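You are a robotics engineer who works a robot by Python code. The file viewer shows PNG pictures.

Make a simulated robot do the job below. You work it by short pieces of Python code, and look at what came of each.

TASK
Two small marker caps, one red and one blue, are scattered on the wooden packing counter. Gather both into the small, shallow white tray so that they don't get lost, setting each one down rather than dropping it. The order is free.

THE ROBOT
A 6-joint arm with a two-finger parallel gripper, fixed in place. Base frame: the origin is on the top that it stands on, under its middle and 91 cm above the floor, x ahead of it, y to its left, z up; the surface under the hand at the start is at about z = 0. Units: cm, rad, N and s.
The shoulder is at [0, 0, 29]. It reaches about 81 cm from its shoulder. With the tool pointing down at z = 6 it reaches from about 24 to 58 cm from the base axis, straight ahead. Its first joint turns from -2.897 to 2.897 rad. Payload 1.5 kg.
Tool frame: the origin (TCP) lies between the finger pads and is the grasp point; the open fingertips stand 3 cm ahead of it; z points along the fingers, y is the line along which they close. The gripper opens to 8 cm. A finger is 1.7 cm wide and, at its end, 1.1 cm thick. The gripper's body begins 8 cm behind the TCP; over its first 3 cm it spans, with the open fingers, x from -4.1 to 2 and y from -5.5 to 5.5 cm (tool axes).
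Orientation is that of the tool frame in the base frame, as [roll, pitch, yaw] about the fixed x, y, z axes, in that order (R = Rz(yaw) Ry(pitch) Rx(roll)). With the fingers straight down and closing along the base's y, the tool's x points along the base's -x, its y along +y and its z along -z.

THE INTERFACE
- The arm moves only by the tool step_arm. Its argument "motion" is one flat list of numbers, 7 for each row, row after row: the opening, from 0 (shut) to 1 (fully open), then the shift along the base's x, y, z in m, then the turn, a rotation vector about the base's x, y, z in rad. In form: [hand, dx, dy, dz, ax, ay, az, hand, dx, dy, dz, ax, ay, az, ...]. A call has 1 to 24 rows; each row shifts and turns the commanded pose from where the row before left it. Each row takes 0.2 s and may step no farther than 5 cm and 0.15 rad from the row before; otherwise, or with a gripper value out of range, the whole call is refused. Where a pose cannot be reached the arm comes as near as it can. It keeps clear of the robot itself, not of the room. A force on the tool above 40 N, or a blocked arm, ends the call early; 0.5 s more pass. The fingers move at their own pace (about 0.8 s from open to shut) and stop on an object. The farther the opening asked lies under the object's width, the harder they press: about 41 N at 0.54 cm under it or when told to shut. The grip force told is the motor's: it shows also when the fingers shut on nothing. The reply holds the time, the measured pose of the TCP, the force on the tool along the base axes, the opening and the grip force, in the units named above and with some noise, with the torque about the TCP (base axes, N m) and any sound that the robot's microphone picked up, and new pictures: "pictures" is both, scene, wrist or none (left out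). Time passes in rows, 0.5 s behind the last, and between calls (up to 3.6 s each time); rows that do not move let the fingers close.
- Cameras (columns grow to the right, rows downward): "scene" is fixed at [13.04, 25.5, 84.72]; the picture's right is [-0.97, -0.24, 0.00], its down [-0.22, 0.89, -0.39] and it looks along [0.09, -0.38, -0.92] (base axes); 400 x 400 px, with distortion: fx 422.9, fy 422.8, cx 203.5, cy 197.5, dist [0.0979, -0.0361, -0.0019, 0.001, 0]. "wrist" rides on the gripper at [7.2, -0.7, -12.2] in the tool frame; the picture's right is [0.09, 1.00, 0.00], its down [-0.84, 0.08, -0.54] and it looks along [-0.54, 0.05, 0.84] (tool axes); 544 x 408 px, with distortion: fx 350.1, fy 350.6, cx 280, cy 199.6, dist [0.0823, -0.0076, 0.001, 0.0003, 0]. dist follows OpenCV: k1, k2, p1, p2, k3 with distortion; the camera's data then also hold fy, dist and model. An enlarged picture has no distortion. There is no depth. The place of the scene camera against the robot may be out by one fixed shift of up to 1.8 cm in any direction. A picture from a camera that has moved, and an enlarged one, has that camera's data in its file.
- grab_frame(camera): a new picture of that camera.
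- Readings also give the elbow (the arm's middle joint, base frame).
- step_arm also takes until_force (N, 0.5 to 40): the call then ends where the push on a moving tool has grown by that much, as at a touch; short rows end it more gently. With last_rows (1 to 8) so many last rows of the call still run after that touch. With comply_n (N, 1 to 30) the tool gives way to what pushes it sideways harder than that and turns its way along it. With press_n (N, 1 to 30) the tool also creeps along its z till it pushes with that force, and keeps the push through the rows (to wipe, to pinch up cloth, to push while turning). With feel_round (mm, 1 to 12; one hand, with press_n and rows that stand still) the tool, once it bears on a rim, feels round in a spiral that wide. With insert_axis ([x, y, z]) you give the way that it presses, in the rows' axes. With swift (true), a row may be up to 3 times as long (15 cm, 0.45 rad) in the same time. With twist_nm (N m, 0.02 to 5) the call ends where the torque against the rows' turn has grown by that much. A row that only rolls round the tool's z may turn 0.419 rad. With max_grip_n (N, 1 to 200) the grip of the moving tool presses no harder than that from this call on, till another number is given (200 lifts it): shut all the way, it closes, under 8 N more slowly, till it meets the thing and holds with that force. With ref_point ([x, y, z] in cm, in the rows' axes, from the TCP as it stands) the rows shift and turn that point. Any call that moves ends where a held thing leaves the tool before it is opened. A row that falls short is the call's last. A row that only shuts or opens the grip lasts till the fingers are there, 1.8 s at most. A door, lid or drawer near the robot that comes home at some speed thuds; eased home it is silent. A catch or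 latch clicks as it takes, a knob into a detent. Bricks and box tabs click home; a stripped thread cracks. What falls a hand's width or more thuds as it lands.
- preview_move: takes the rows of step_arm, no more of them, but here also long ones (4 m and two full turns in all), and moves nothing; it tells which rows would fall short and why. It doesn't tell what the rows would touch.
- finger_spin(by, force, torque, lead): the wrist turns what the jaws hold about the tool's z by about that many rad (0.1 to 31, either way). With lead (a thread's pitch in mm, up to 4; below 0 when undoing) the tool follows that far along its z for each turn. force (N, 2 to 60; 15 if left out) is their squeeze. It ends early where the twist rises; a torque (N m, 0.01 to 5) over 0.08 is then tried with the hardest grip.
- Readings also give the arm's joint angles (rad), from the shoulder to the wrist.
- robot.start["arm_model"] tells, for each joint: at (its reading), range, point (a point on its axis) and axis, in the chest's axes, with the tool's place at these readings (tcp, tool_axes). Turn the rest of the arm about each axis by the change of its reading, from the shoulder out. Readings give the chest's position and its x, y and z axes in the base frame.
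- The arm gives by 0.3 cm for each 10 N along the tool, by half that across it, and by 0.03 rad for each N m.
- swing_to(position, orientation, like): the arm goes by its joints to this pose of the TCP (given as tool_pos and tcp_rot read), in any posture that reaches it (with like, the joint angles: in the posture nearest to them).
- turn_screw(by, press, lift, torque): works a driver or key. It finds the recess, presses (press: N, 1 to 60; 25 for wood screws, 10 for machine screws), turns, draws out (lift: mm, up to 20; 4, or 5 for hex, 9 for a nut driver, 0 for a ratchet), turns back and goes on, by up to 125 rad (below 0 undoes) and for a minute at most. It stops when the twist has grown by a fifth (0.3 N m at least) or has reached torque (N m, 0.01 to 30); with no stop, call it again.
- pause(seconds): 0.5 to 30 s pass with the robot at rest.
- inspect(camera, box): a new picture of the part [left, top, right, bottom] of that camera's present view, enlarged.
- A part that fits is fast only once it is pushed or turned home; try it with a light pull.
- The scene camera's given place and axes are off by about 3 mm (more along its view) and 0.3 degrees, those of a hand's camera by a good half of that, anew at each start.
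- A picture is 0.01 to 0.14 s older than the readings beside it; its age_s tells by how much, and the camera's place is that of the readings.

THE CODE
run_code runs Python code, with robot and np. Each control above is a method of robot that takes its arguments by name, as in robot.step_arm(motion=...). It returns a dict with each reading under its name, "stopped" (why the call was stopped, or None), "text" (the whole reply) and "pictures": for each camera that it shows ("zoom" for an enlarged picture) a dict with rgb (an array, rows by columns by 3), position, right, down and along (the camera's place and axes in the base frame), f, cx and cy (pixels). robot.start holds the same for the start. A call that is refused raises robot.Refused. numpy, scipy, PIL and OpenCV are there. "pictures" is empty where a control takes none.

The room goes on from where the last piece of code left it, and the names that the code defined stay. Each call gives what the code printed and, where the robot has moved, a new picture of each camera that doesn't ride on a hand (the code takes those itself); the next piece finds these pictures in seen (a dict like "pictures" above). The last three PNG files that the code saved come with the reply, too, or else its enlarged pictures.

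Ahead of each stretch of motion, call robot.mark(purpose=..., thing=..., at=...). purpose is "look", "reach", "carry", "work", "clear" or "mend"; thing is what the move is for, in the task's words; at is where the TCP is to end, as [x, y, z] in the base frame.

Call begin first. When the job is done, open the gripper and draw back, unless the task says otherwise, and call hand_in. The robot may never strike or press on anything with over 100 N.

Request:
begin()

```text
The code runs in /workdir/runs/start0.
clock: 0.0
tool_pos: [33.08, -12.8, 31.64]
tcp_rot: [-3.14, 0.001, 3.14]
contact_force: [0.6, -0.2, 0.8]
wrist_torque: [-0.02, -0.01, 0.04]
finger_gap: 8.03
grip_force: 0.1
joint angles: [0.368, 0.155, 0.0, 1.667, -0.464, 1.573, -0.833]
elbow: [7.23, -2.74, 58.09]
chest position: [0.03, 0.09, 29.04]
chest axes: [[1.0, 0.0, 0.0], [0.0, 1.0, 0.0], [0.0, 0.0, 1.0]]
at 0 s; pictures: scene
```

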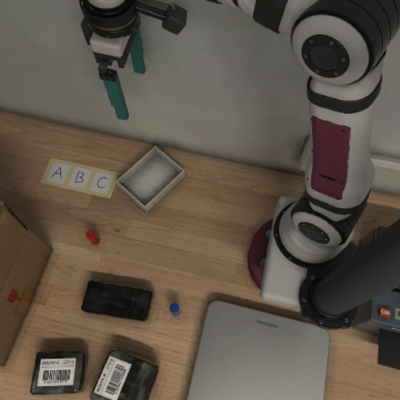

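```python
import numpy as np, cv2
from PIL import Image
print(robot.start.keys())
print(robot.start['arm_model'])
print(robot.start['text'])
for k,v in robot.start['pictures'].items():
    print(k,{a:b for a,b in v.items() if a!='rgb'})
w=robot.grab_frame(camera='wrist')
print(w['text'])
print({a:b for a,b in w['pictures']['wrist'].items() if a!='rgb'})
Image.fromarray(w['pictures']['wrist']['rgb']).save('w0.png')
z=robot.inspect(camera='scene',box=[40,130,220,340])
print({a:b for a,b in z['pictures']['zoom'].items() if a!='rgb'})
Image.fromarray(z['pictures']['zoom']['rgb']).save('z0.png')
```

```text
dict_keys(['stopped', 'text', 'clock', 'tool_pos', 'tcp_rot', 'contact_force', 'wrist_torque', 'finger_gap', 'grip_force', 'joint angles', 'elbow', 'chest position', 'chest axes', 'pictures', 'arm_model'])
{'at': [0.36844, 0.15464, 0.0, 1.66679, -0.46496, 1.57307, -0.83217], 'range': [[-2.86234, 2.86234], [-1.46608, 2.05949], [0.0, 0.0], [0.03491, 2.56563], [-2.86234, 2.86234], [-2.86234, 2.86234], [-3.00197, 3.00197]], 'point': [[0.0, 0.0, -10.0], [0.0, 0.0, 0.0], [1.29, -0.5, 8.9], [7.07, -2.73, 29.18], [15.87, -6.13, 29.87], [33.07, -12.77, 25.14], [33.08, -12.77, 18.14]], 'axis': [[0.0, 0.0, -1.0], [0.3602, 0.9329, 0.0], [0.0, 0.0, 0.0], [0.3602, 0.9329, 0.0], [0.9037, -0.349, -0.248], [0.641, 0.5822, -0.5002], [0.0004, -0.0005, -1.0]], 'slides': [False, False, False, False, False, False, False], 'tcp': [33.08, -12.78, 2.64], 'tool_axes': [[-1.0, 0.0009, -0.0004], [0.0009, 1.0, -0.0005], [0.0004, -0.0005, -1.0]]}
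clock: 0.0
tool_pos: [33.08, -12.8, 31.64]
tcp_rot: [-3.14, 0.001, 3.14]
contact_force: [0.6, -0.2, 0.8]
wrist_torque: [-0.02, -0.01, 0.04]
finger_gap: 8.03
grip_force: 0.1
joint angles: [0.368, 0.155, 0.0, 1.667, -0.464, 1.573, -0.833]
elbow: [7.23, -2.74, 58.09]
chest position: [0.03, 0.09, 29.04]
chest axes: [[1.0, 0.0, 0.0], [0.0, 1.0, 0.0], [0.0, 0.0, 1.0]]
scene {'position': array([13.04, 25.5 , 84.72]), 'right': array([-0.9717, -0.2362,  0.    ]), 'down': array([-0.2173,  0.8938, -0.3923]), 'along': array([ 0.0927, -0.3812, -0.9198]), 'f': 422.9, 'cx': 203.5, 'cy': 197.5, 'fy': 422.8, 'dist': array([ 0.0979, -0.0361, -0.0019,  0.001 ,  0.    ]), 'model': 'radial', 'age_s': 0.104}
wrist {'position': array([ 25.89, -13.42,  43.62]), 'right': array([-0.0923,  0.9957, -0.002 ]), 'down': array([0.8366, 0.0786, 0.5422]), 'along': array([ 0.5399,  0.0484, -0.8403]), 'f': 350.1, 'cx': 280.0, 'cy': 199.6, 'fy': 350.6, 'dist': array([ 0.0823, -0.0076,  0.001 ,  0.0003,  0.    ]), 'model': 'radial', 'age_s': 0.099}
taken
{'position': array([ 25.89, -13.42,  43.62]), 'right': array([-0.0923,  0.9957, -0.002 ]), 'down': array([0.8366, 0.0786, 0.5422]), 'along': array([ 0.5399,  0.0484, -0.8403]), 'f': 350.1, 'cx': 280.0, 'cy': 199.6, 'fy': 350.6, 'dist': array([ 0.0823, -0.0076,  0.001 ,  0.0003,  0.    ]), 'model': 'radial', 'age_s': 0.099}
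{'position': array([13.04, 25.5 , 84.72]), 'right': array([-0.9717, -0.2362,  0.    ]), 'down': array([-0.2173,  0.8938, -0.3923]), 'along': array([ 0.0927, -0.3812, -0.9198]), 'f': 811.1, 'cx': 338.9, 'cy': 128.9, 'age_s': 0.104}
at 0 s; pictures: w0.png, z0.png
```

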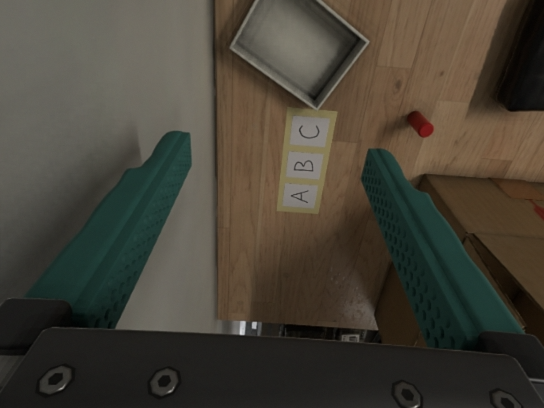

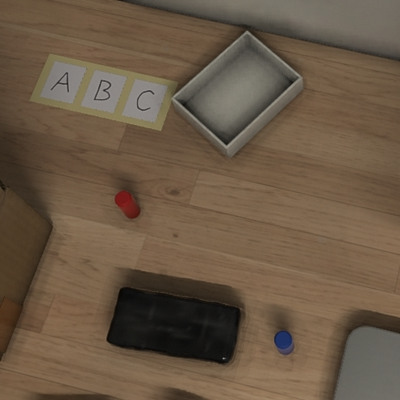

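```python
def meta(p): return {a:b for a,b in p.items() if a!='rgb'}
def ray(p,u,v):
    if 'dist' in p and p['dist'] is not None:
        K=np.array([[p['f'],0,p['cx']],[0,p.get('fy',p['f']),p['cy']],[0,0,1]])
        x,y=cv2.undistortPoints(np.array([[[u,v]]],float),K,np.array(p['dist']))[0,0]
    else:
        x=(u-p['cx'])/p['f'];y=(v-p['cy'])/p.get('fy',p['f'])
    d=np.array(p['along'])+x*np.array(p['right'])+y*np.array(p['down'])
    return np.array(p['position'],float),d/np.linalg.norm(d)
def onz(p,u,v,z=0):
    o,d=ray(p,u,v);return o+d*(z-o[2])/d[2]
def proj(p,X):
    X=np.array(X,float)-p['position']
    c=np.array([X@p['right'],X@p['down'],X@p['along']])
    K=np.array([[p['f'],0,p['cx']],[0,p.get('fy',p['f']),p['cy']],[0,0,1]])
    d=np.array(p['dist']) if 'dist' in p else np.zeros(5)
    return cv2.projectPoints(c[None],np.zeros(3),np.zeros(3),K,d)[0].ravel()
def tri(*rs):
    A=np.zeros((3,3));b=np.zeros(3)
    for o,d in rs:
        M=np.eye(3)-np.outer(d,d);A+=M;b+=M@o
    X=np.linalg.solve(A,b)
    return X,[np.linalg.norm(np.cross(X-o,d)) for o,d in rs]
def zoom(cam,box,name=None,scale=1):
    p=robot.inspect(camera=cam,box=box)['pictures']['zoom']
    if name:
        im=Image.fromarray(p['rgb'])
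        if scale!=1: im=im.resize((im.width*scale,im.height*scale),Image.BICUBIC)
        im.save(name)
    return p
zr=zoom('scene',[63,207,123,267],'zr.png')
zb=zoom('scene',[145,280,205,340],'zb.png')
zt=zoom('scene',[105,133,195,223],'zt.png')
for p in (zr,zb,zt): print(meta(p),p['rgb'].shape)
```

```text
{'position': array([13.04, 25.5 , 84.72]), 'right': array([-0.9717, -0.2362,  0.    ]), 'down': array([-0.2173,  0.8938, -0.3923]), 'along': array([ 0.0927, -0.3812, -0.9198]), 'f': 2834.1, 'cx': 935.0, 'cy': -64.0, 'age_s': 0.104} (400, 400, 3)
{'position': array([13.04, 25.5 , 84.72]), 'right': array([-0.9717, -0.2362,  0.    ]), 'down': array([-0.2173,  0.8938, -0.3923]), 'along': array([ 0.0927, -0.3812, -0.9198]), 'f': 2834.1, 'cx': 390.1, 'cy': -549.2, 'age_s': 0.104} (400, 400, 3)
{'position': array([13.04, 25.5 , 84.72]), 'right': array([-0.9717, -0.2362,  0.    ]), 'down': array([-0.2173,  0.8938, -0.3923]), 'along': array([ 0.0927, -0.3812, -0.9198]), 'f': 1883.5, 'cx': 437.2, 'cy': 286.3, 'age_s': 0.104} (400, 400, 3)
at 0 s; pictures: zr.png, zb.png, zt.png
```

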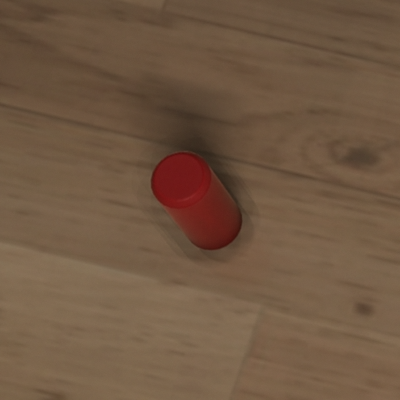

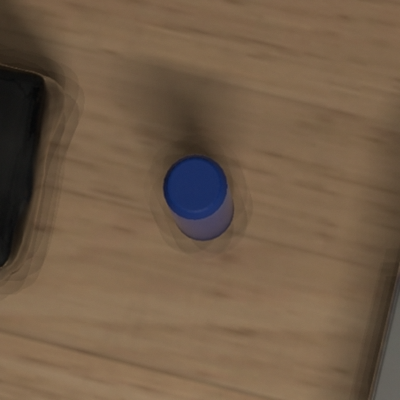

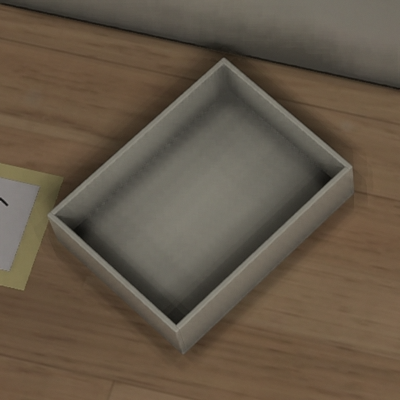

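```python
wr=zoom('wrist',[380,94,460,154],'wr.png')
wt=zoom('wrist',[215,0,385,128],'wt.png')
for p in (wr,wt): print(meta(p),p['rgb'].shape)
s0=robot.grab_frame(camera='scene')['pictures']['scene']
Image.fromarray(s0['rgb']).resize((1000,1000),Image.BICUBIC).save('s0.png')
```

```text
{'position': array([ 25.89, -13.42,  43.62]), 'right': array([-0.0923,  0.9957, -0.002 ]), 'down': array([0.8366, 0.0786, 0.5422]), 'along': array([ 0.5399,  0.0484, -0.8403]), 'f': 2410.3, 'cx': -674.0, 'cy': 716.9, 'age_s': 0.099} (410, 544, 3)
{'position': array([ 25.89, -13.42,  43.62]), 'right': array([-0.0923,  0.9957, -0.002 ]), 'down': array([0.8366, 0.0786, 0.5422]), 'along': array([ 0.5399,  0.0484, -0.8403]), 'f': 1129.8, 'cx': 208.5, 'cy': 633.3, 'age_s': 0.099} (410, 544, 3)
at 0 s; pictures: wr.png, wt.png, s0.png
```

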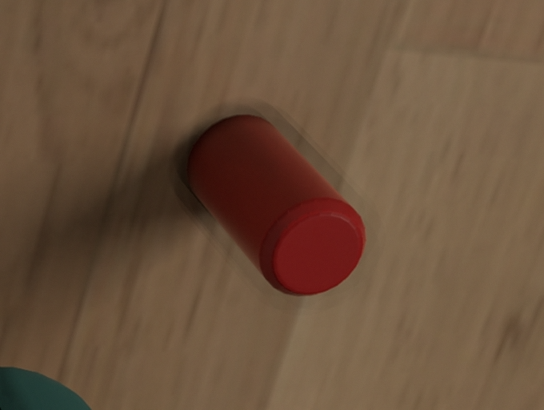

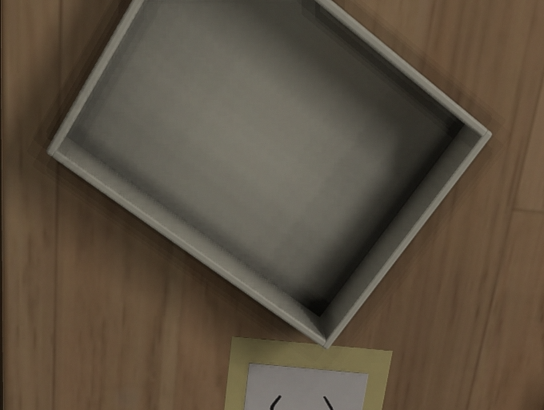

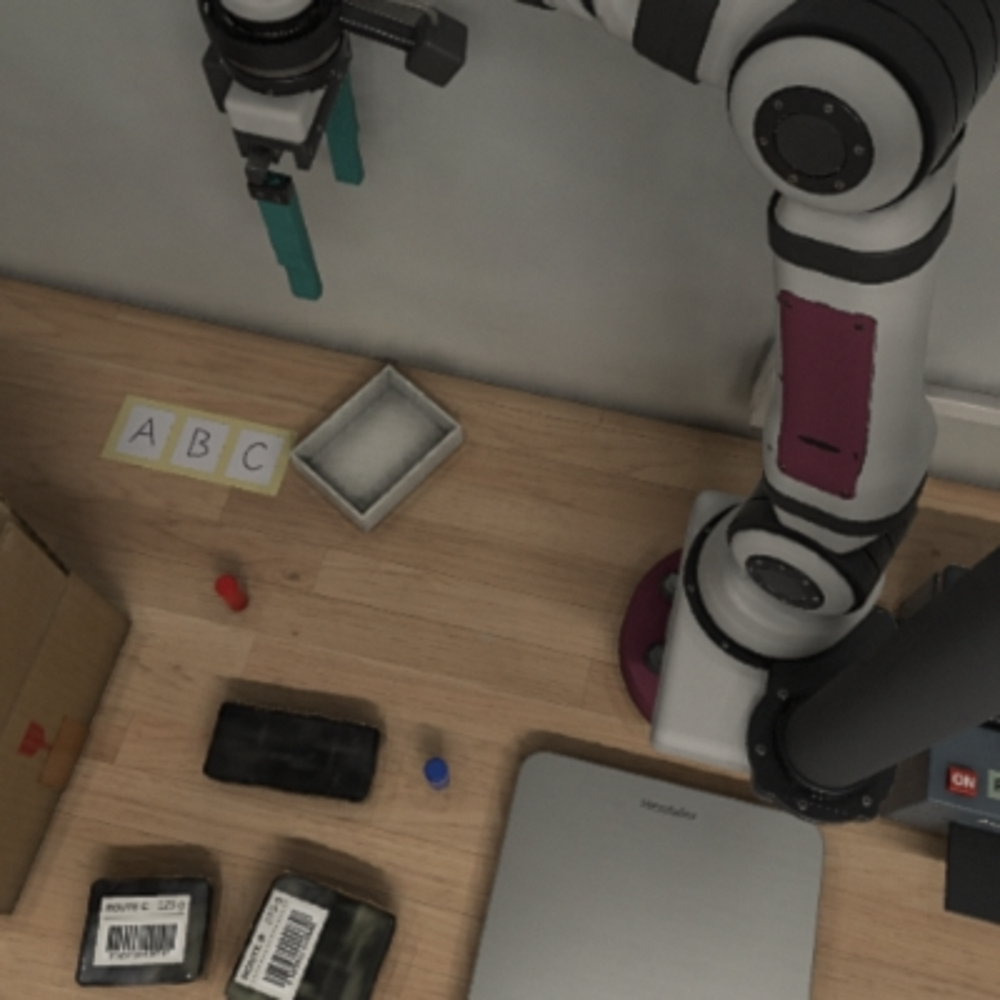

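```python
np.set_printoptions(precision=2,suppress=True)
w0=w['pictures']['wrist']
pairs=[('redtop',zr,(180.5,178),wr,(318,250)),('redbot',zr,(214.5,222),wr,(235,160)),
('tC',zt,(48,216),wt,(328,348)),('tW',zt,(225,58),wt,(48,152)),('tF',zt,(179,329),wt,(492,133))]
for n,a,ua,b,ub in pairs:
    print(n,tri(ray(a,*ua),ray(b,*ub)))
    for z in (0,2.5,3.5): print('   ',z,onz(a,*ua,z),onz(b,*ub,z))
print('blue',onz(zb,205,212,0),[onz(zb,195,187,z) for z in (2,3,4)])
print('tR',[onz(zt,352,167,z) for z in (2,3)], onz(zt,183,354,0), onz(zt,354,193,0))
# label corners
for a,b in [((127,397),(277,211)),((104,457),(319,213)),((276,494),(338,111)),((294,432),(287,108))]:
    A=(np.array(a)+.5)/2.5-.5
    print(tri(ray(s0,*A),ray(w0,*b)),onz(s0,*A),onz(w0,*b))
for n,uv,z in [('wall',(200,325),0),('wall',(700,432),0),('box',(130,622),0),('box',(10,912),0),('boxtop',(5,505),10),('phone',(380,730),2),('phone',(365,800),2),('phone',(222,704),2),('phone',(205,772),2),('scale',(525,755),3),('scale',(470,999),3),('scale',(822,830),3)]:
    print(n,onz(s0,uv[0]/2.5,uv[1]/2.5,z))
```

```text
redtop (array([40.6 ,  5.11,  4.2 ]), [np.float64(0.5199606341858231), np.float64(0.5199606341858295)])
    0 [42.62  3.99  0.  ] [41.56  7.   -0.  ]
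    2.5 [41.75  4.63  2.5 ] [40.66  5.83  2.5 ]
    3.5 [41.4   4.88  3.5 ] [40.3   5.36  3.5 ]
redbot (array([40.62,  5.08, -0.25]), [np.float64(0.5426372853731812), np.float64(0.5426372853731609)])
    0 [41.1   5.11  0.  ] [39.96  4.9   0.  ]
    2.5 [40.28  5.71  2.5 ] [39.16  3.85  2.5 ]
    3.5 [39.94  5.95  3.5 ] [38.84  3.43  3.5 ]
tC (array([39.93, -7.73,  2.32]), [np.float64(0.537579183027047), np.float64(0.5375791830270372)])
    0 [41.27 -8.73  0.  ] [40.12 -7.45  0.  ]
    2.5 [40.44 -7.72  2.5 ] [39.31 -7.79  2.5 ]
    3.5 [40.1  -7.32  3.5 ] [38.98 -7.93  3.5 ]
tW (array([ 34.  , -18.18,   2.52]), [np.float64(0.5667358220991631), np.float64(0.5667358220991721)])
    0 [ 35.24 -19.46   0.  ] [ 33.9  -18.57   0.  ]
    2.5 [ 34.58 -18.14   2.5 ] [ 33.44 -18.28   2.5 ]
    3.5 [ 34.32 -17.61   3.5 ] [ 33.26 -18.16   3.5 ]
tF (array([31.91, -3.43,  3.1 ]), [np.float64(0.5420686401056586), np.float64(0.5420686401056503)])
    0 [33.2  -4.47  0.  ] [31.79 -2.79  0.  ]
    2.5 [32.6  -3.59  2.5 ] [31.45 -3.4   2.5 ]
    3.5 [32.37 -3.23  3.5 ] [31.32 -3.64  3.5 ]
blue [21.12 15.11  0.  ] [array([21.39, 14.75,  2.  ]), array([21.29, 14.88,  3.  ]), array([21.19, 15.01,  4.  ])]
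tR [array([ 26.94, -13.98,   2.  ]), array([ 26.78, -13.5 ,   3.  ])] [32.64 -3.27  0.  ] [ 26.81 -13.55   0.  ]
(array([ 57.51, -11.19,  -1.55]), [np.float64(0.37477314879593804), np.float64(0.3747731487959362)]) [ 57.1  -10.72   0.  ] [ 56.   -11.17   0.  ]
(array([56.71, -4.73, -0.65]), [np.float64(0.4218352341203789), np.float64(0.42183523412037427)]) [56.83 -4.68  0.  ] [55.77 -4.79 -0.  ]
(array([40.59, -4.78,  0.05]), [np.float64(0.6342765377539098), np.float64(0.63427653775391)]) [41.28 -4.86 -0.  ] [39.94 -4.83  0.  ]
(array([ 41.17, -11.23,  -0.84]), [np.float64(0.7196305216393439), np.float64(0.7196305216393442)]) [ 41.64 -10.95   0.  ] [ 40.14 -11.3   -0.  ]
wall [ 53.33 -19.33   0.  ]
wall [  6.46 -19.43   0.  ]
box [49.03  8.84  0.  ]
box [49.04 31.18  0.  ]
boxtop [57.11  4.4  10.  ]
phone [26.36 12.88  2.  ]
phone [25.97 18.11  2.  ]
phone [38.85 13.78  2.  ]
phone [38.3  18.91  2.  ]
scale [15.   12.24  3.  ]
scale [14.95 29.01  3.  ]
scale [-7.22 12.19  3.  ]
at 0 s; pictures: none, as the robot has not moved
```

```python
from scipy.spatial.transform import Rotation as Rot
from scipy.interpolate import CubicSpline, PchipInterpolator
def prev(dp,yaw=0,g=0.6):
    r=robot.preview_move(motion=[g,*(np.array(dp)/100).tolist(),0,0,yaw]); print(r['text'])
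p0=np.array(robot.start['tool_pos'])
for t,y in [((40,4.9,3.9),0),((20,15,3.9),0),((20,15,11),0),((20,15,3.9),0.3),((20,15,12),0.3),((34.5,-10.8,4.2),-0.51),((31.4,-9.1,4.2),-0.51),((26,3,13),-0.2)]:
    print(t,y); prev(np.array(t)-p0,y)
a=zoom('scene',[0,180,200,380],'a.png',2)
b=zoom('wrist',[344,150,544,330],'b.png',2)
c=zoom('scene',[50,0,200,150],'c.png',2)
```

```text
(40, 4.9, 3.9) 0
every row is in reach
(20, 15, 3.9) 0
every row is in reach
(20, 15, 11) 0
every row is in reach
(20, 15, 3.9) 0.3
every row is in reach
(20, 15, 12) 0.3
every row is in reach
(34.5, -10.8, 4.2) -0.51
every row is in reach
(31.4, -9.1, 4.2) -0.51
every row is in reach
(26, 3, 13) -0.2
every row is in reach
at 0 s; pictures: scene, a.png, b.png, c.png
```

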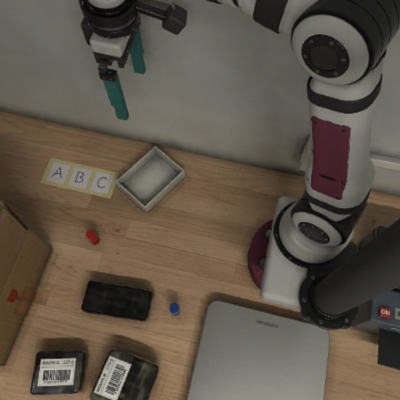

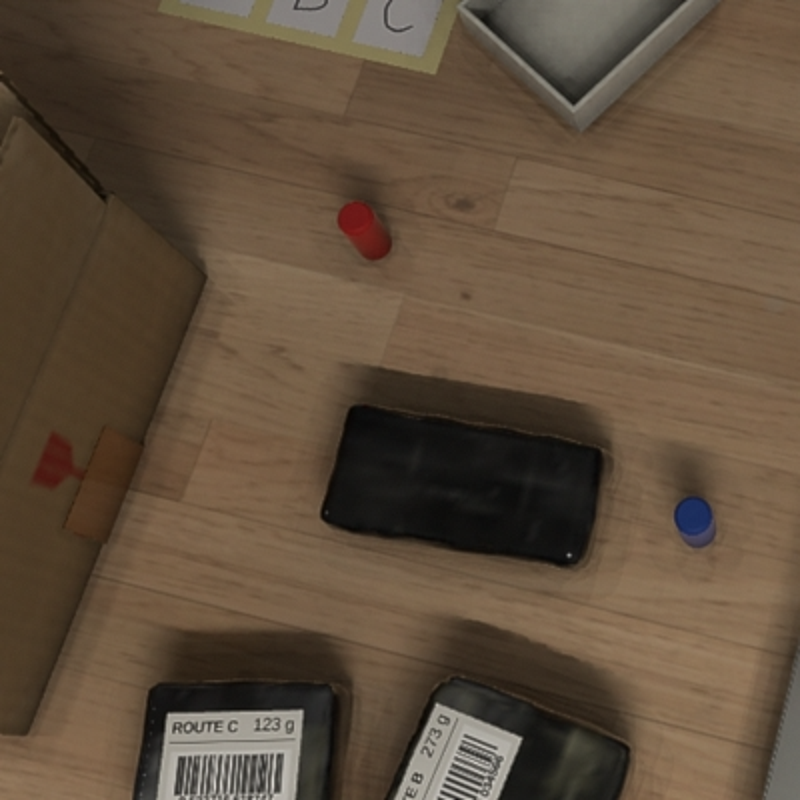

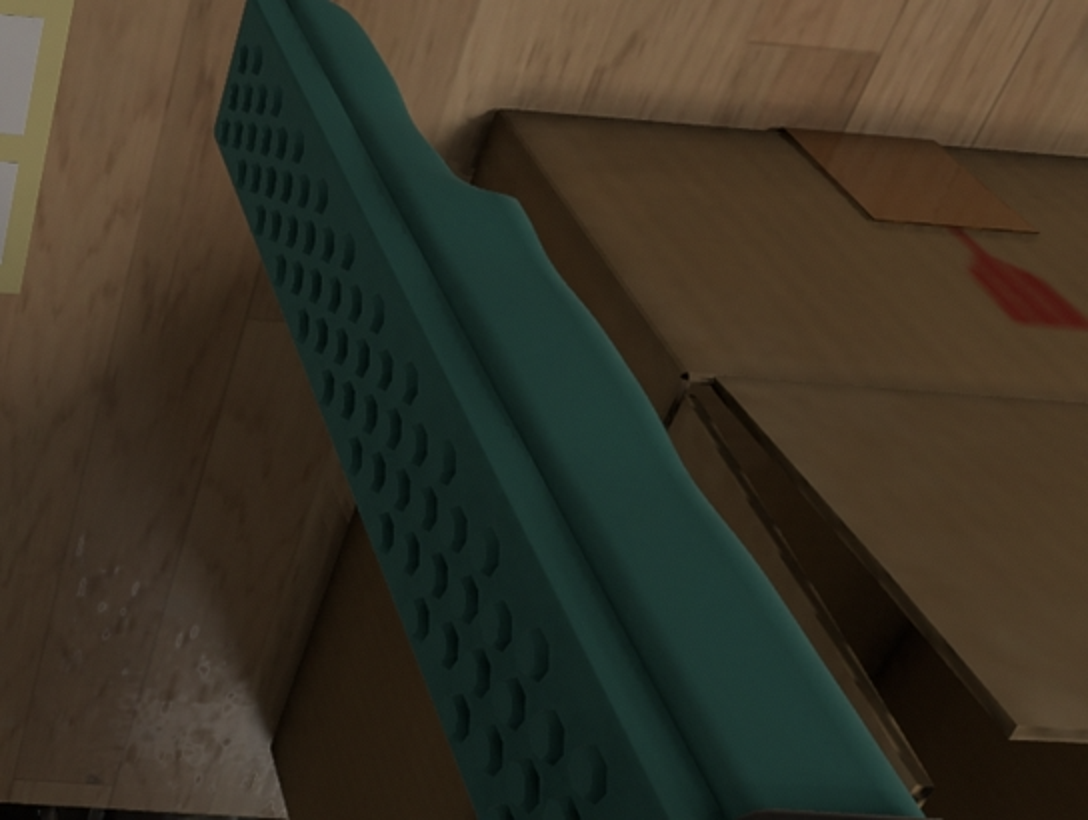

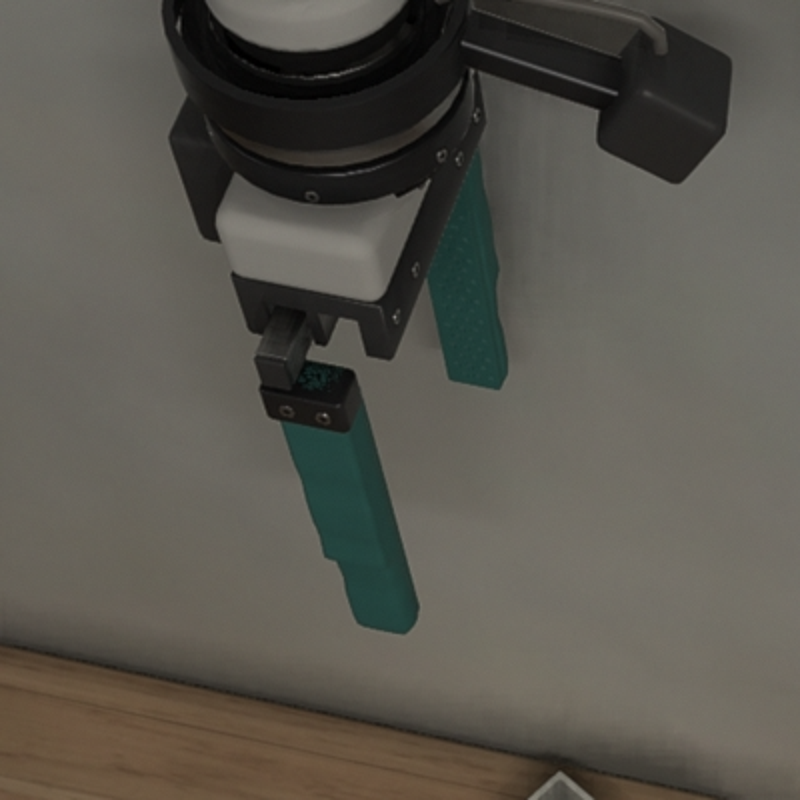

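```python
SH=np.array([-1.15,-0.1,0])
def sh(p): 
    q=dict(p); q['position']=np.array(p['position'])+SH; return q
print(tri(ray(sh(a),7.5,58.5),ray(b,506.5,369)))
print(tri(ray(sh(a),53.5,98.5),ray(b,350,190)))
print(tri(ray(sh(a),103,138),ray(b,250,55)))
print('parcel',onz(sh(a),300,225,3),onz(sh(a),291,282,3),onz(sh(a),307,228,0))
R0=np.diag([-1.,1,-1])
state={'r':robot.start}
def pose():
    r=state['r']; return np.array(r['tool_pos'],float), Rot.from_euler('xyz',r['tcp_rot'])
def plan(way,yaw,g,n,yaw_span=(0,1),keep_rot=False):
    """smooth path through control points (Bezier), eased; g is a number or a list per row"""
    p,R=pose()
    P=np.array([p]+[np.array(x,float) for x in way])
    from scipy.special import comb
    k=len(P)-1; t=np.linspace(0,1,400)
    B=sum(comb(k,i)*((1-t)**(k-i)*t**i)[:,None]*P[i] for i in range(k+1))
    L=np.r_[0,np.cumsum(np.linalg.norm(np.diff(B,axis=0),axis=1))]
    u=np.linspace(0,1,n+1); s=0.75*(0.5-0.5*np.cos(np.pi*u))+0.25*u
    pts=np.array([np.interp(s*L[-1],L,B[:,i]) for i in range(3)]).T
    rv=np.zeros(3) if keep_rot else (Rot.from_euler('z',yaw)*Rot.from_matrix(R0)*R.inv()).as_rotvec()
    q=np.clip((u-yaw_span[0])/(yaw_span[1]-yaw_span[0]),0,1); q=0.5-0.5*np.cos(np.pi*q)
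    gs=[g]*n if np.isscalar(g) else g
    rows=[[gs[i],*((pts[i+1]-pts[i])/100),*(rv*(q[i+1]-q[i]))] for i in range(n)]
    return rows,pts
def run(rows,**k):
    r=robot.step_arm(motion=[float(x) for row in rows for x in row],**k); state['r']=r; print(r['text']); return r
rows,pts=plan([(39.6,3.5,24),(40,4.9,10.5)],0,0.6,11)
print(pts,np.linalg.norm(np.diff(pts,axis=0),axis=1))
```

```text
(array([46.91,  9.33, 24.39]), [np.float64(0.09556768264803257), np.float64(0.09556768264802473)])
(array([47.74,  8.97, 13.31]), [np.float64(0.010791008394546183), np.float64(0.010791008394541874)])
(array([47.76,  8.71,  0.06]), [np.float64(0.02503035348497742), np.float64(0.025030353484968758)])
parcel [25.23 12.88  3.  ] [24.55 18.11  3.  ] [24.97 12.54  0.  ]
[[ 33.08 -12.8   31.64]
 [ 33.46 -11.84  31.18]
 [ 34.13 -10.16  30.31]
 [ 35.04  -7.9   29.  ]
 [ 36.09  -5.25  27.21]
 [ 37.18  -2.5   24.93]
 [ 38.18   0.05  22.2 ]
 [ 38.98   2.12  19.2 ]
 [ 39.52   3.54  16.21]
 [ 39.82   4.37  13.58]
 [ 39.96   4.76  11.62]
 [ 40.     4.9   10.5 ]] [1.13 2.   2.77 3.36 3.74 3.87 3.74 3.36 2.77 2.   1.13]
at 0 s; pictures: none, as the robot has not moved
```

```python
robot.mark(purpose='reach',thing='red marker cap',at=[40,4.9,3.9])
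r=run(rows,pictures='wrist')
w1=robot.grab_frame(camera='wrist')['pictures']['wrist']
Image.fromarray(w1['rgb']).resize((1088,816),Image.BICUBIC).save('w1.png')
u=proj(w1,[40,4.9,2.2]);print(u)
z1=zoom('wrist',[int(u[0]-80),int(u[1]-60),int(u[0]+80),int(u[1]+60)],'z1.png',2)
print(meta(z1))
```

```text
clock: 2.7
tool_pos: [39.83, 4.9, 10.52]
tcp_rot: [-3.138, 0.001, 3.142]
contact_force: [0.1, -0.2, 0.3]
wrist_torque: [-0.04, -0.05, 0.01]
finger_gap: 4.81
grip_force: 0.1
joint angles: [-0.122, 0.6, 0.0, 1.819, -0.222, 0.841, -0.096]
elbow: [19.43, 2.56, 52.08]
joints allow a turn about the tool's z of: [2.967, -2.793]
chest position: [0.03, 0.09, 29.04]
chest axes: [[1.0, 0.0, 0.0], [0.0, 1.0, 0.0], [0.0, 0.0, 1.0]]
[279.88 117.62]
{'position': array([32.66,  4.26, 22.7 ]), 'right': array([-0.09,  1.  , -0.  ]), 'down': array([0.84, 0.08, 0.54]), 'along': array([ 0.54,  0.05, -0.84]), 'f': 1195.7, 'cx': 275.4, 'cy': 483.3, 'age_s': 0.09}
at 3 s; pictures: scene, w1.png, z1.png
```

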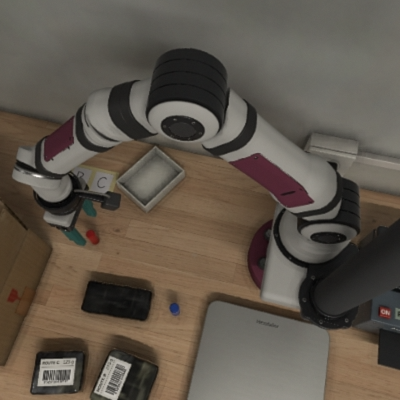

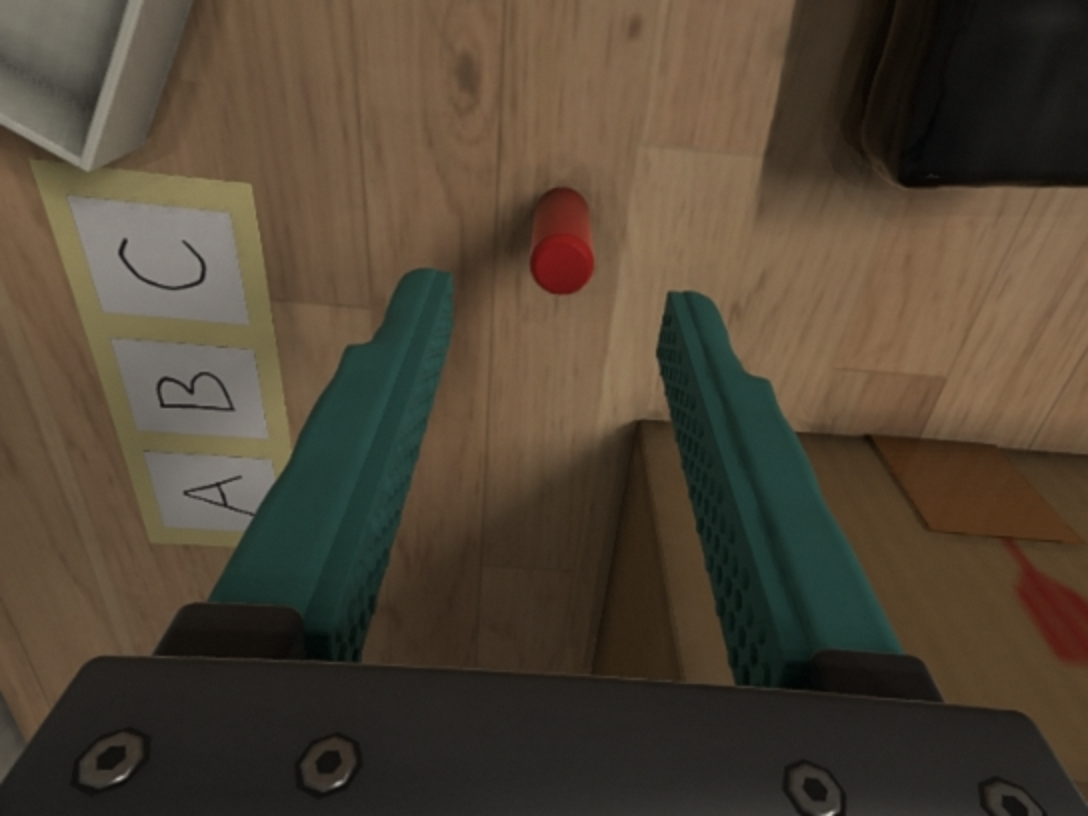

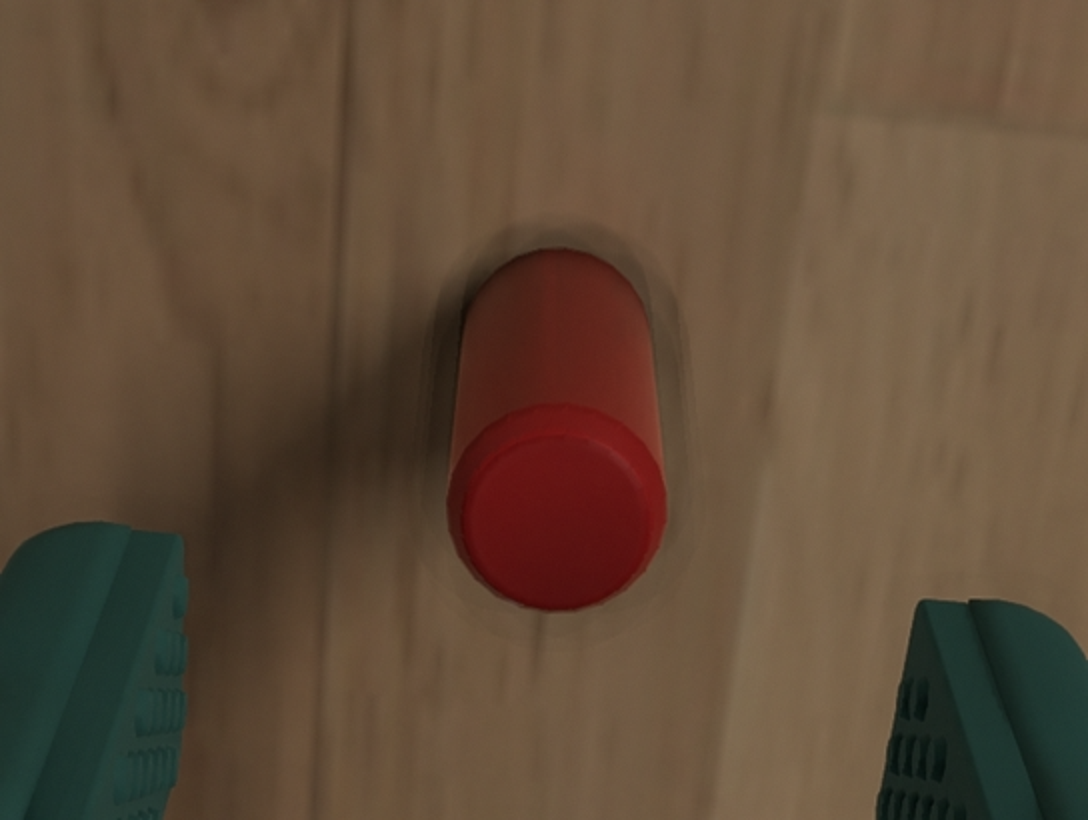

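```python
print(tri(ray(z1,278.3,261),ray(wr,318,250)))
print(tri(ray(z1,278.3,261),ray(sh(zr),180.5,178)))
print('bottom near edge',onz(z1,278,124,0.1))
for z in (3.8,4,4.2): print(onz(z1,278.3,261,z),onz(z1,223.5,253,z-.2),onz(z1,333,253,z-.2))
# fingertips, as a check on the camera's pose
p,R=pose()
print('tips',onz(z1,91,267,p[2]-3)-p,onz(z1,459,300,p[2]-3)-p)
print('tray corner',tri(ray(w1,43.5,85),ray(wt,328,348)))
print('label',tri(ray(w1,125.5,91.5),ray(w0,338,111)),tri(ray(w1,15.5,80),ray(w0,287,108)))
```

```text
(array([40.06,  4.96,  4.41]), [np.float64(0.08042721223590575), np.float64(0.0804272122358907)])
(array([40.03,  4.99,  4.42]), [np.float64(0.10237054182600598), np.float64(0.10237054182602746)])
bottom near edge [39.18  4.88  0.1 ]
[40.39  4.99  3.8 ] [40.42  4.07  3.6 ] [40.25  5.91  3.6 ]
[40.31  4.99  4.  ] [40.34  4.07  3.8 ] [40.17  5.89  3.8 ]
[40.23  4.98  4.2 ] [40.25  4.07  4.  ] [40.09  5.88  4.  ]
tips [-0.64 -2.57 -3.  ] [-0.61  2.48 -3.  ]
tray corner (array([39.17, -7.86,  3.03]), [np.float64(0.03275365144873947), np.float64(0.032753651448737875)])
label (array([39.96, -4.85,  0.12]), [np.float64(0.053546384484415364), np.float64(0.05354638448441541)]) (array([ 40.13, -11.3 ,  -0.04]), [np.float64(0.02064993075081262), np.float64(0.02064993075080005)])
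at 3 s; pictures: none, as the robot has not moved
```

```python
rows,pts=plan([(40.08,4.97,8),(40.08,4.97,3.9)],0,0.6,5)
rows+=[[0,0,0,0,0,0,0]]
r=run(rows,max_grip_n=15)
w2=robot.grab_frame(camera='wrist')['pictures']['wrist']
Image.fromarray(w2['rgb']).resize((1088,816),Image.BICUBIC).save('w2.png')
s=zoom('scene',[53,190,133,270],'s2.png',2)
```

```text
clock: 6.6
tool_pos: [40.25, 5.06, 3.82]
tcp_rot: [3.133, -0.001, 3.141]
contact_force: [-0.5, -0.3, -0.3]
wrist_torque: [0.02, 0.02, 0.01]
finger_gap: 1.76
grip_force: 12.4
joint angles: [-0.119, 0.771, 0.0, 1.808, -0.152, 0.653, -0.061]
elbow: [22.79, 2.68, 48.48]
joints allow a turn about the tool's z of: [2.967, -2.967]
chest position: [0.03, 0.09, 29.04]
chest axes: [[1.0, 0.0, 0.0], [0.0, 1.0, 0.0], [0.0, 0.0, 1.0]]
at 7 s; pictures: scene, w2.png, s2.png
```

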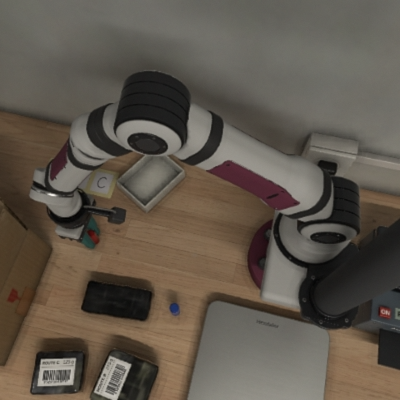

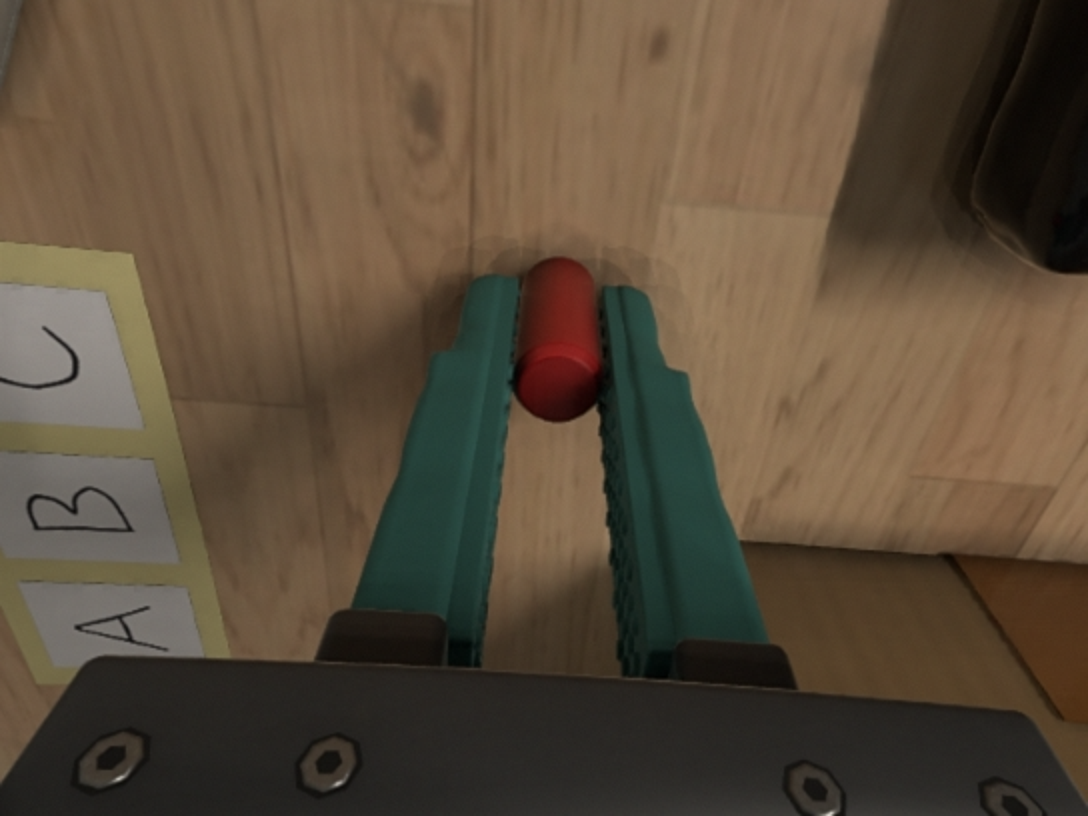

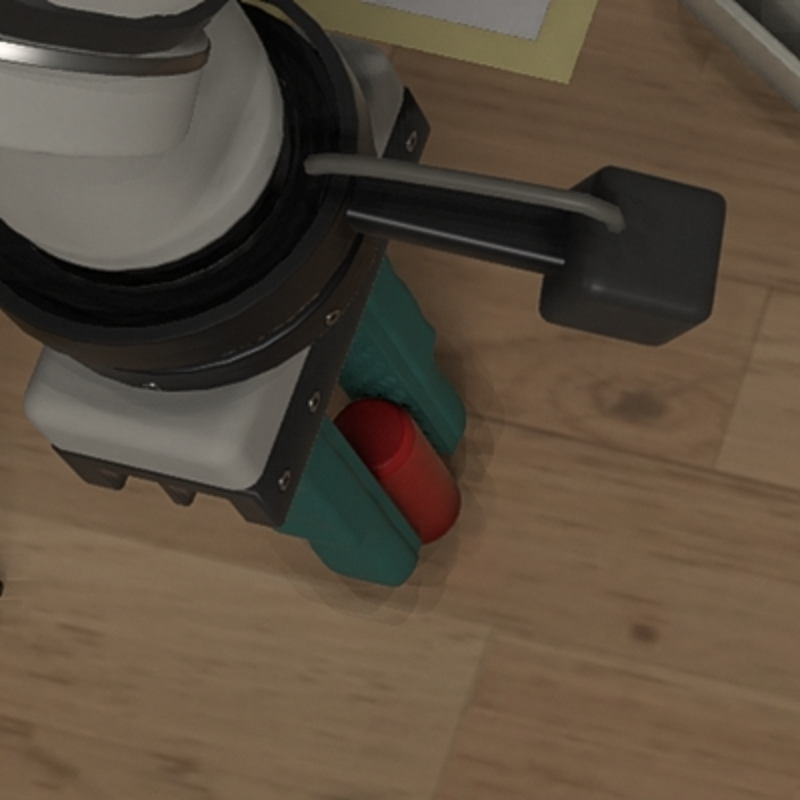

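```python
cmd={'p':np.array([40.25,4.99,3.86]),'R':Rot.from_euler('xyz',[3.137,0,3.141])}
def pose(): return cmd['p'].copy(),cmd['R']
def run(rows,**k):
    r=robot.step_arm(motion=[float(x) for row in rows for x in row],**k); state['r']=r; print(r['text'])
    if r['stopped']:
        cmd['p']=np.array(r['tool_pos'],float)
    else:
        for row in rows:
            cmd['p']=cmd['p']+100*np.array(row[1:4]); cmd['R']=Rot.from_rotvec(row[4:7])*cmd['R']
    print('cmd',cmd['p'],'stopped',r['stopped']); return r
def wpic(name):
    p=robot.grab_frame(camera='wrist')['pictures']['wrist']
    Image.fromarray(p['rgb']).resize((1088,816),Image.BICUBIC).save(name); return p
T=np.array([34.58,-10.96])
rows,pts=plan([(40.25,5,12),(40,4,13),(*T,14),(*T,13),(*T,5.2)],-0.512,0,12,yaw_span=(0.1,0.85))
print(pts)
print(robot.preview_move(motion=[float(x) for row in rows for x in row])['text'])
near=(pts[:,1]<-2)&(pts[:,1]>-9.5)
assert pts[near,2].min()>8.5
robot.mark(purpose='carry',thing='red marker cap',at=[*T,4.15])
r=run(rows)
w3=wpic('w3.png')
s=zoom('scene',[105,133,195,223],'s3.png',2)
```

```text
[[ 40.25   4.99   3.86]
 [ 40.25   4.98   4.79]
 [ 40.22   4.9    6.41]
 [ 40.06   4.43   8.58]
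 [ 39.52   2.85  10.71]
 [ 38.59   0.22  12.  ]
 [ 37.51  -2.81  12.59]
 [ 36.4   -5.89  12.59]
 [ 35.4   -8.7   11.84]
 [ 34.76 -10.46   9.93]
 [ 34.6  -10.9    7.75]
 [ 34.58 -10.96   6.13]
 [ 34.58 -10.96   5.2 ]]
every row is in reach
clock: 9.5
tool_pos: [34.52, -11.07, 5.08]
tcp_rot: [-3.142, -0.004, 2.631]
contact_force: [-0.4, -0.2, 0.3]
wrist_torque: [0.01, 0.0, 0.03]
finger_gap: 1.76
grip_force: 12.4
joint angles: [0.309, 0.653, 0.0, 2.004, -0.145, 0.569, 0.056]
elbow: [19.81, -6.41, 51.03]
joints allow a turn about the tool's z of: [2.967, -2.967]
chest position: [0.03, 0.09, 29.04]
chest axes: [[1.0, 0.0, 0.0], [0.0, 1.0, 0.0], [0.0, 0.0, 1.0]]
cmd [ 34.58 -10.96   5.2 ] stopped None
at 9 s; pictures: scene, w3.png, s3.png
```

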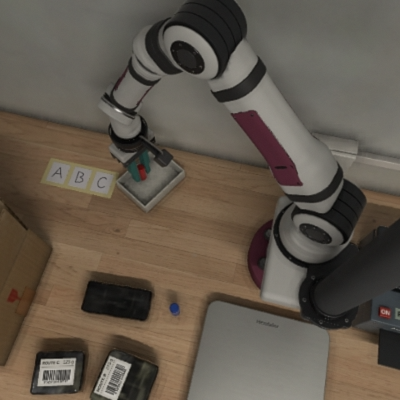

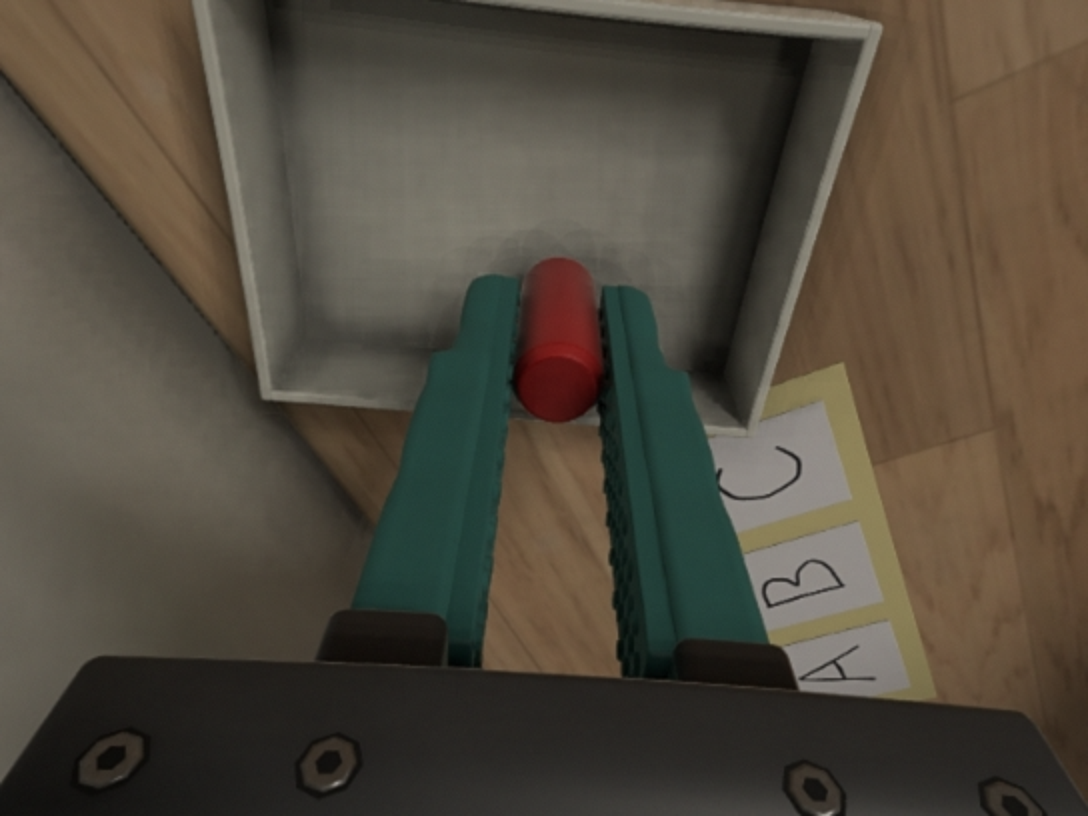

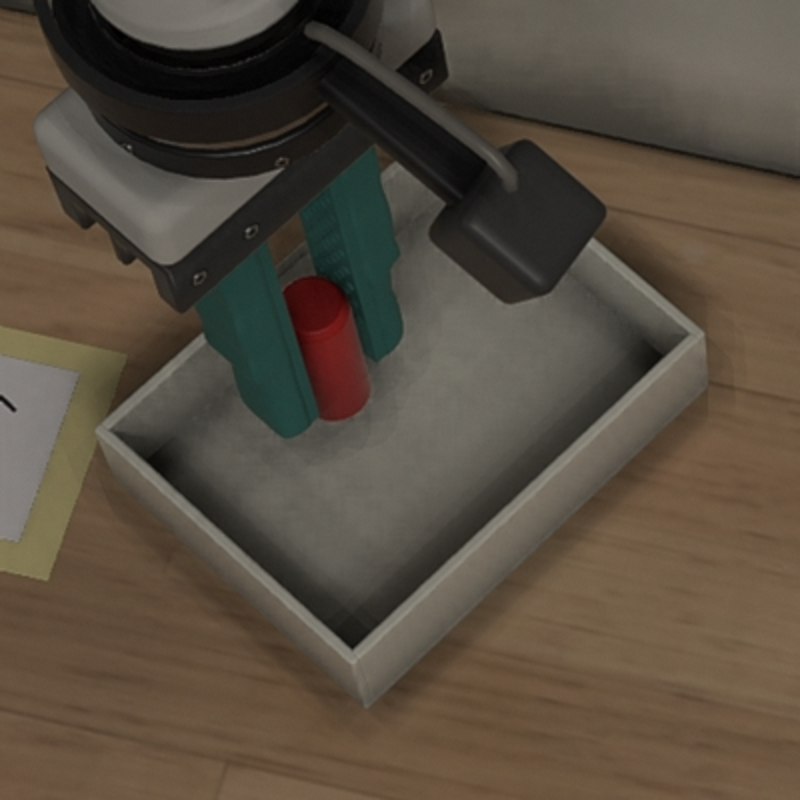

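```python
rows=[[0,0,0,-0.003,0,0,0]]*2+[[0,0,0,-0.0015,0,0,0]]*6
r=run(rows,until_force=2.5)
w4=wpic('w4.png')
```

```text
clock: 11.4
tool_pos: [34.57, -10.99, 4.15]
tcp_rot: [-3.14, -0.006, 2.631]
contact_force: [0.5, -0.4, 0.7]
wrist_torque: [0.02, -0.05, -0.01]
finger_gap: 1.76
grip_force: 12.5
joint angles: [0.309, 0.682, 0.0, 2.0, -0.138, 0.538, 0.066]
elbow: [20.17, -6.39, 50.76]
joints allow a turn about the tool's z of: [2.967, -2.967]
chest position: [0.03, 0.09, 29.04]
chest axes: [[1.0, 0.0, 0.0], [0.0, 1.0, 0.0], [0.0, 0.0, 1.0]]
stopped in row 7: the force on the tool changed by as much as was asked; the commanded pose now lies on the row's line, as far along as the tool got
cmd [ 34.57 -10.99   4.15] stopped stopped in row 7: the force on the tool changed by as much as was asked; the commanded pose now lies on the row's line, as far along as the tool got
at 11 s; pictures: scene, w4.png
```

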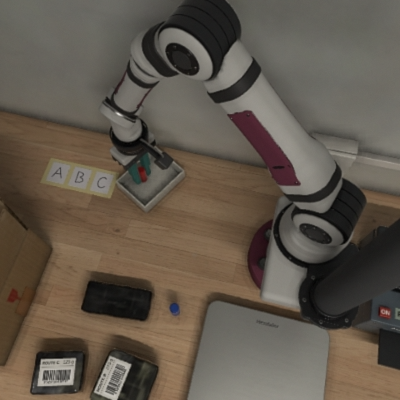

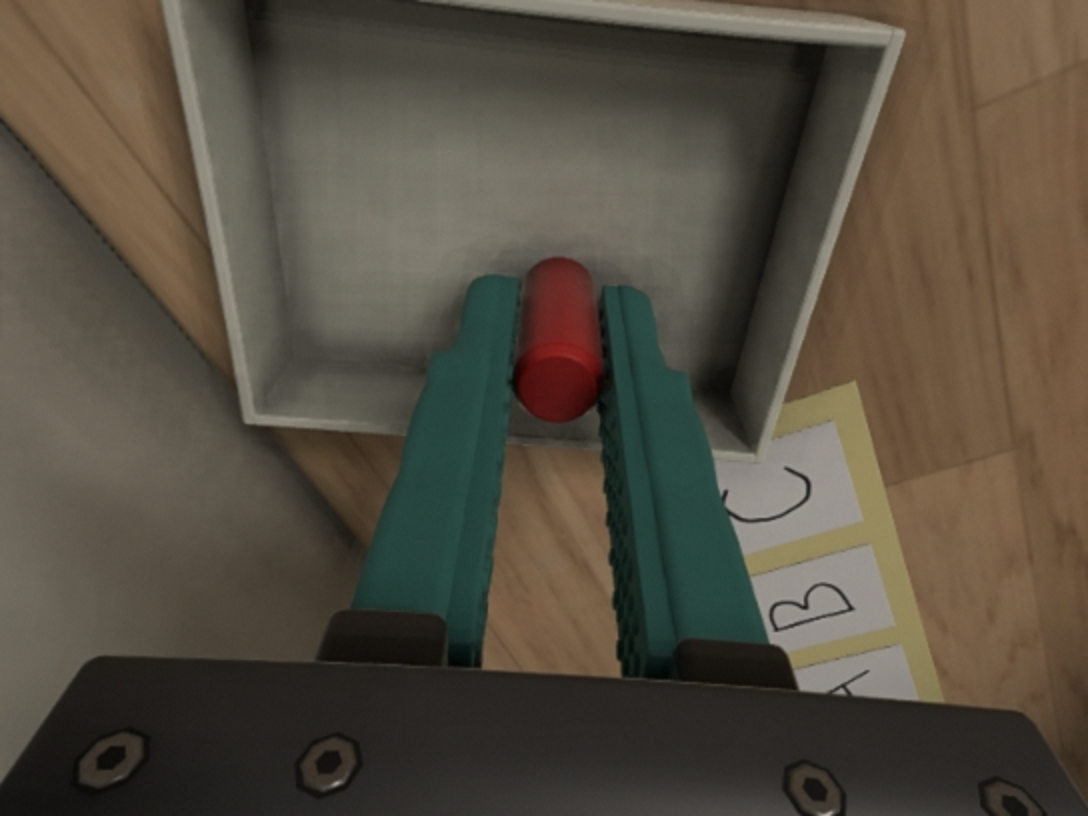

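```python
s=zoom('scene',[240,170,400,330],'s4.png',2)
for z in (0,5,10,15,20,30): print(z,onz(sh(s0),822/2.5,755/2.5,z),onz(sh(s0),655/2.5,745/2.5,z),onz(sh(s0),700/2.5,492/2.5,z))
B=np.array([20.0,14.97])
rows,pts=plan([(34.57,-10.99,14),(34.57,-10.99,16),(24,6,15),(*B,15),(*B,10.5)],-0.512,0.48,14)
print(pts,np.linalg.norm(np.diff(pts,axis=0),axis=1))
print(robot.preview_move(motion=[float(x) for row in rows for x in row]+[0.6,0,0,-0.066,0,0,0])['text'])
```

```text
0 [-8.5   6.05  0.  ] [4.18 8.46 0.  ] [  4.32 -13.79   0.  ]
5 [-7.3   7.19  5.  ] [4.64 9.46 5.  ] [  4.77 -11.48   5.  ]
10 [-6.09  8.34 10.  ] [ 5.09 10.46 10.  ] [ 5.22 -9.16 10.  ]
15 [-4.89  9.48 15.  ] [ 5.55 11.46 15.  ] [ 5.66 -6.85 15.  ]
20 [-3.69 10.62 20.  ] [ 6.   12.46 20.  ] [ 6.11 -4.54 20.  ]
30 [-1.28 12.9  30.  ] [ 6.91 14.46 30.  ] [ 7.    0.09 30.  ]
[[ 34.57 -10.99   4.15]
 [ 34.57 -10.99   5.19]
 [ 34.55 -10.95   6.94]
 [ 34.38 -10.68   9.31]
 [ 33.65  -9.48  11.88]
 [ 32.15  -6.98  13.57]
 [ 30.3   -3.85  14.37]
 [ 28.36  -0.51  14.69]
 [ 26.44   2.86  14.72]
 [ 24.63   6.11  14.53]
 [ 23.01   9.08  14.15]
 [ 21.65  11.65  13.56]
 [ 20.64  13.63  12.69]
 [ 20.1   14.75  11.51]
 [ 20.    14.97  10.5 ]] [1.04 1.75 2.39 2.92 3.38 3.72 3.88 3.88 3.72 3.41 2.96 2.39 1.72 1.03]
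every row is in reach
at 11 s; pictures: scene, s4.png
```

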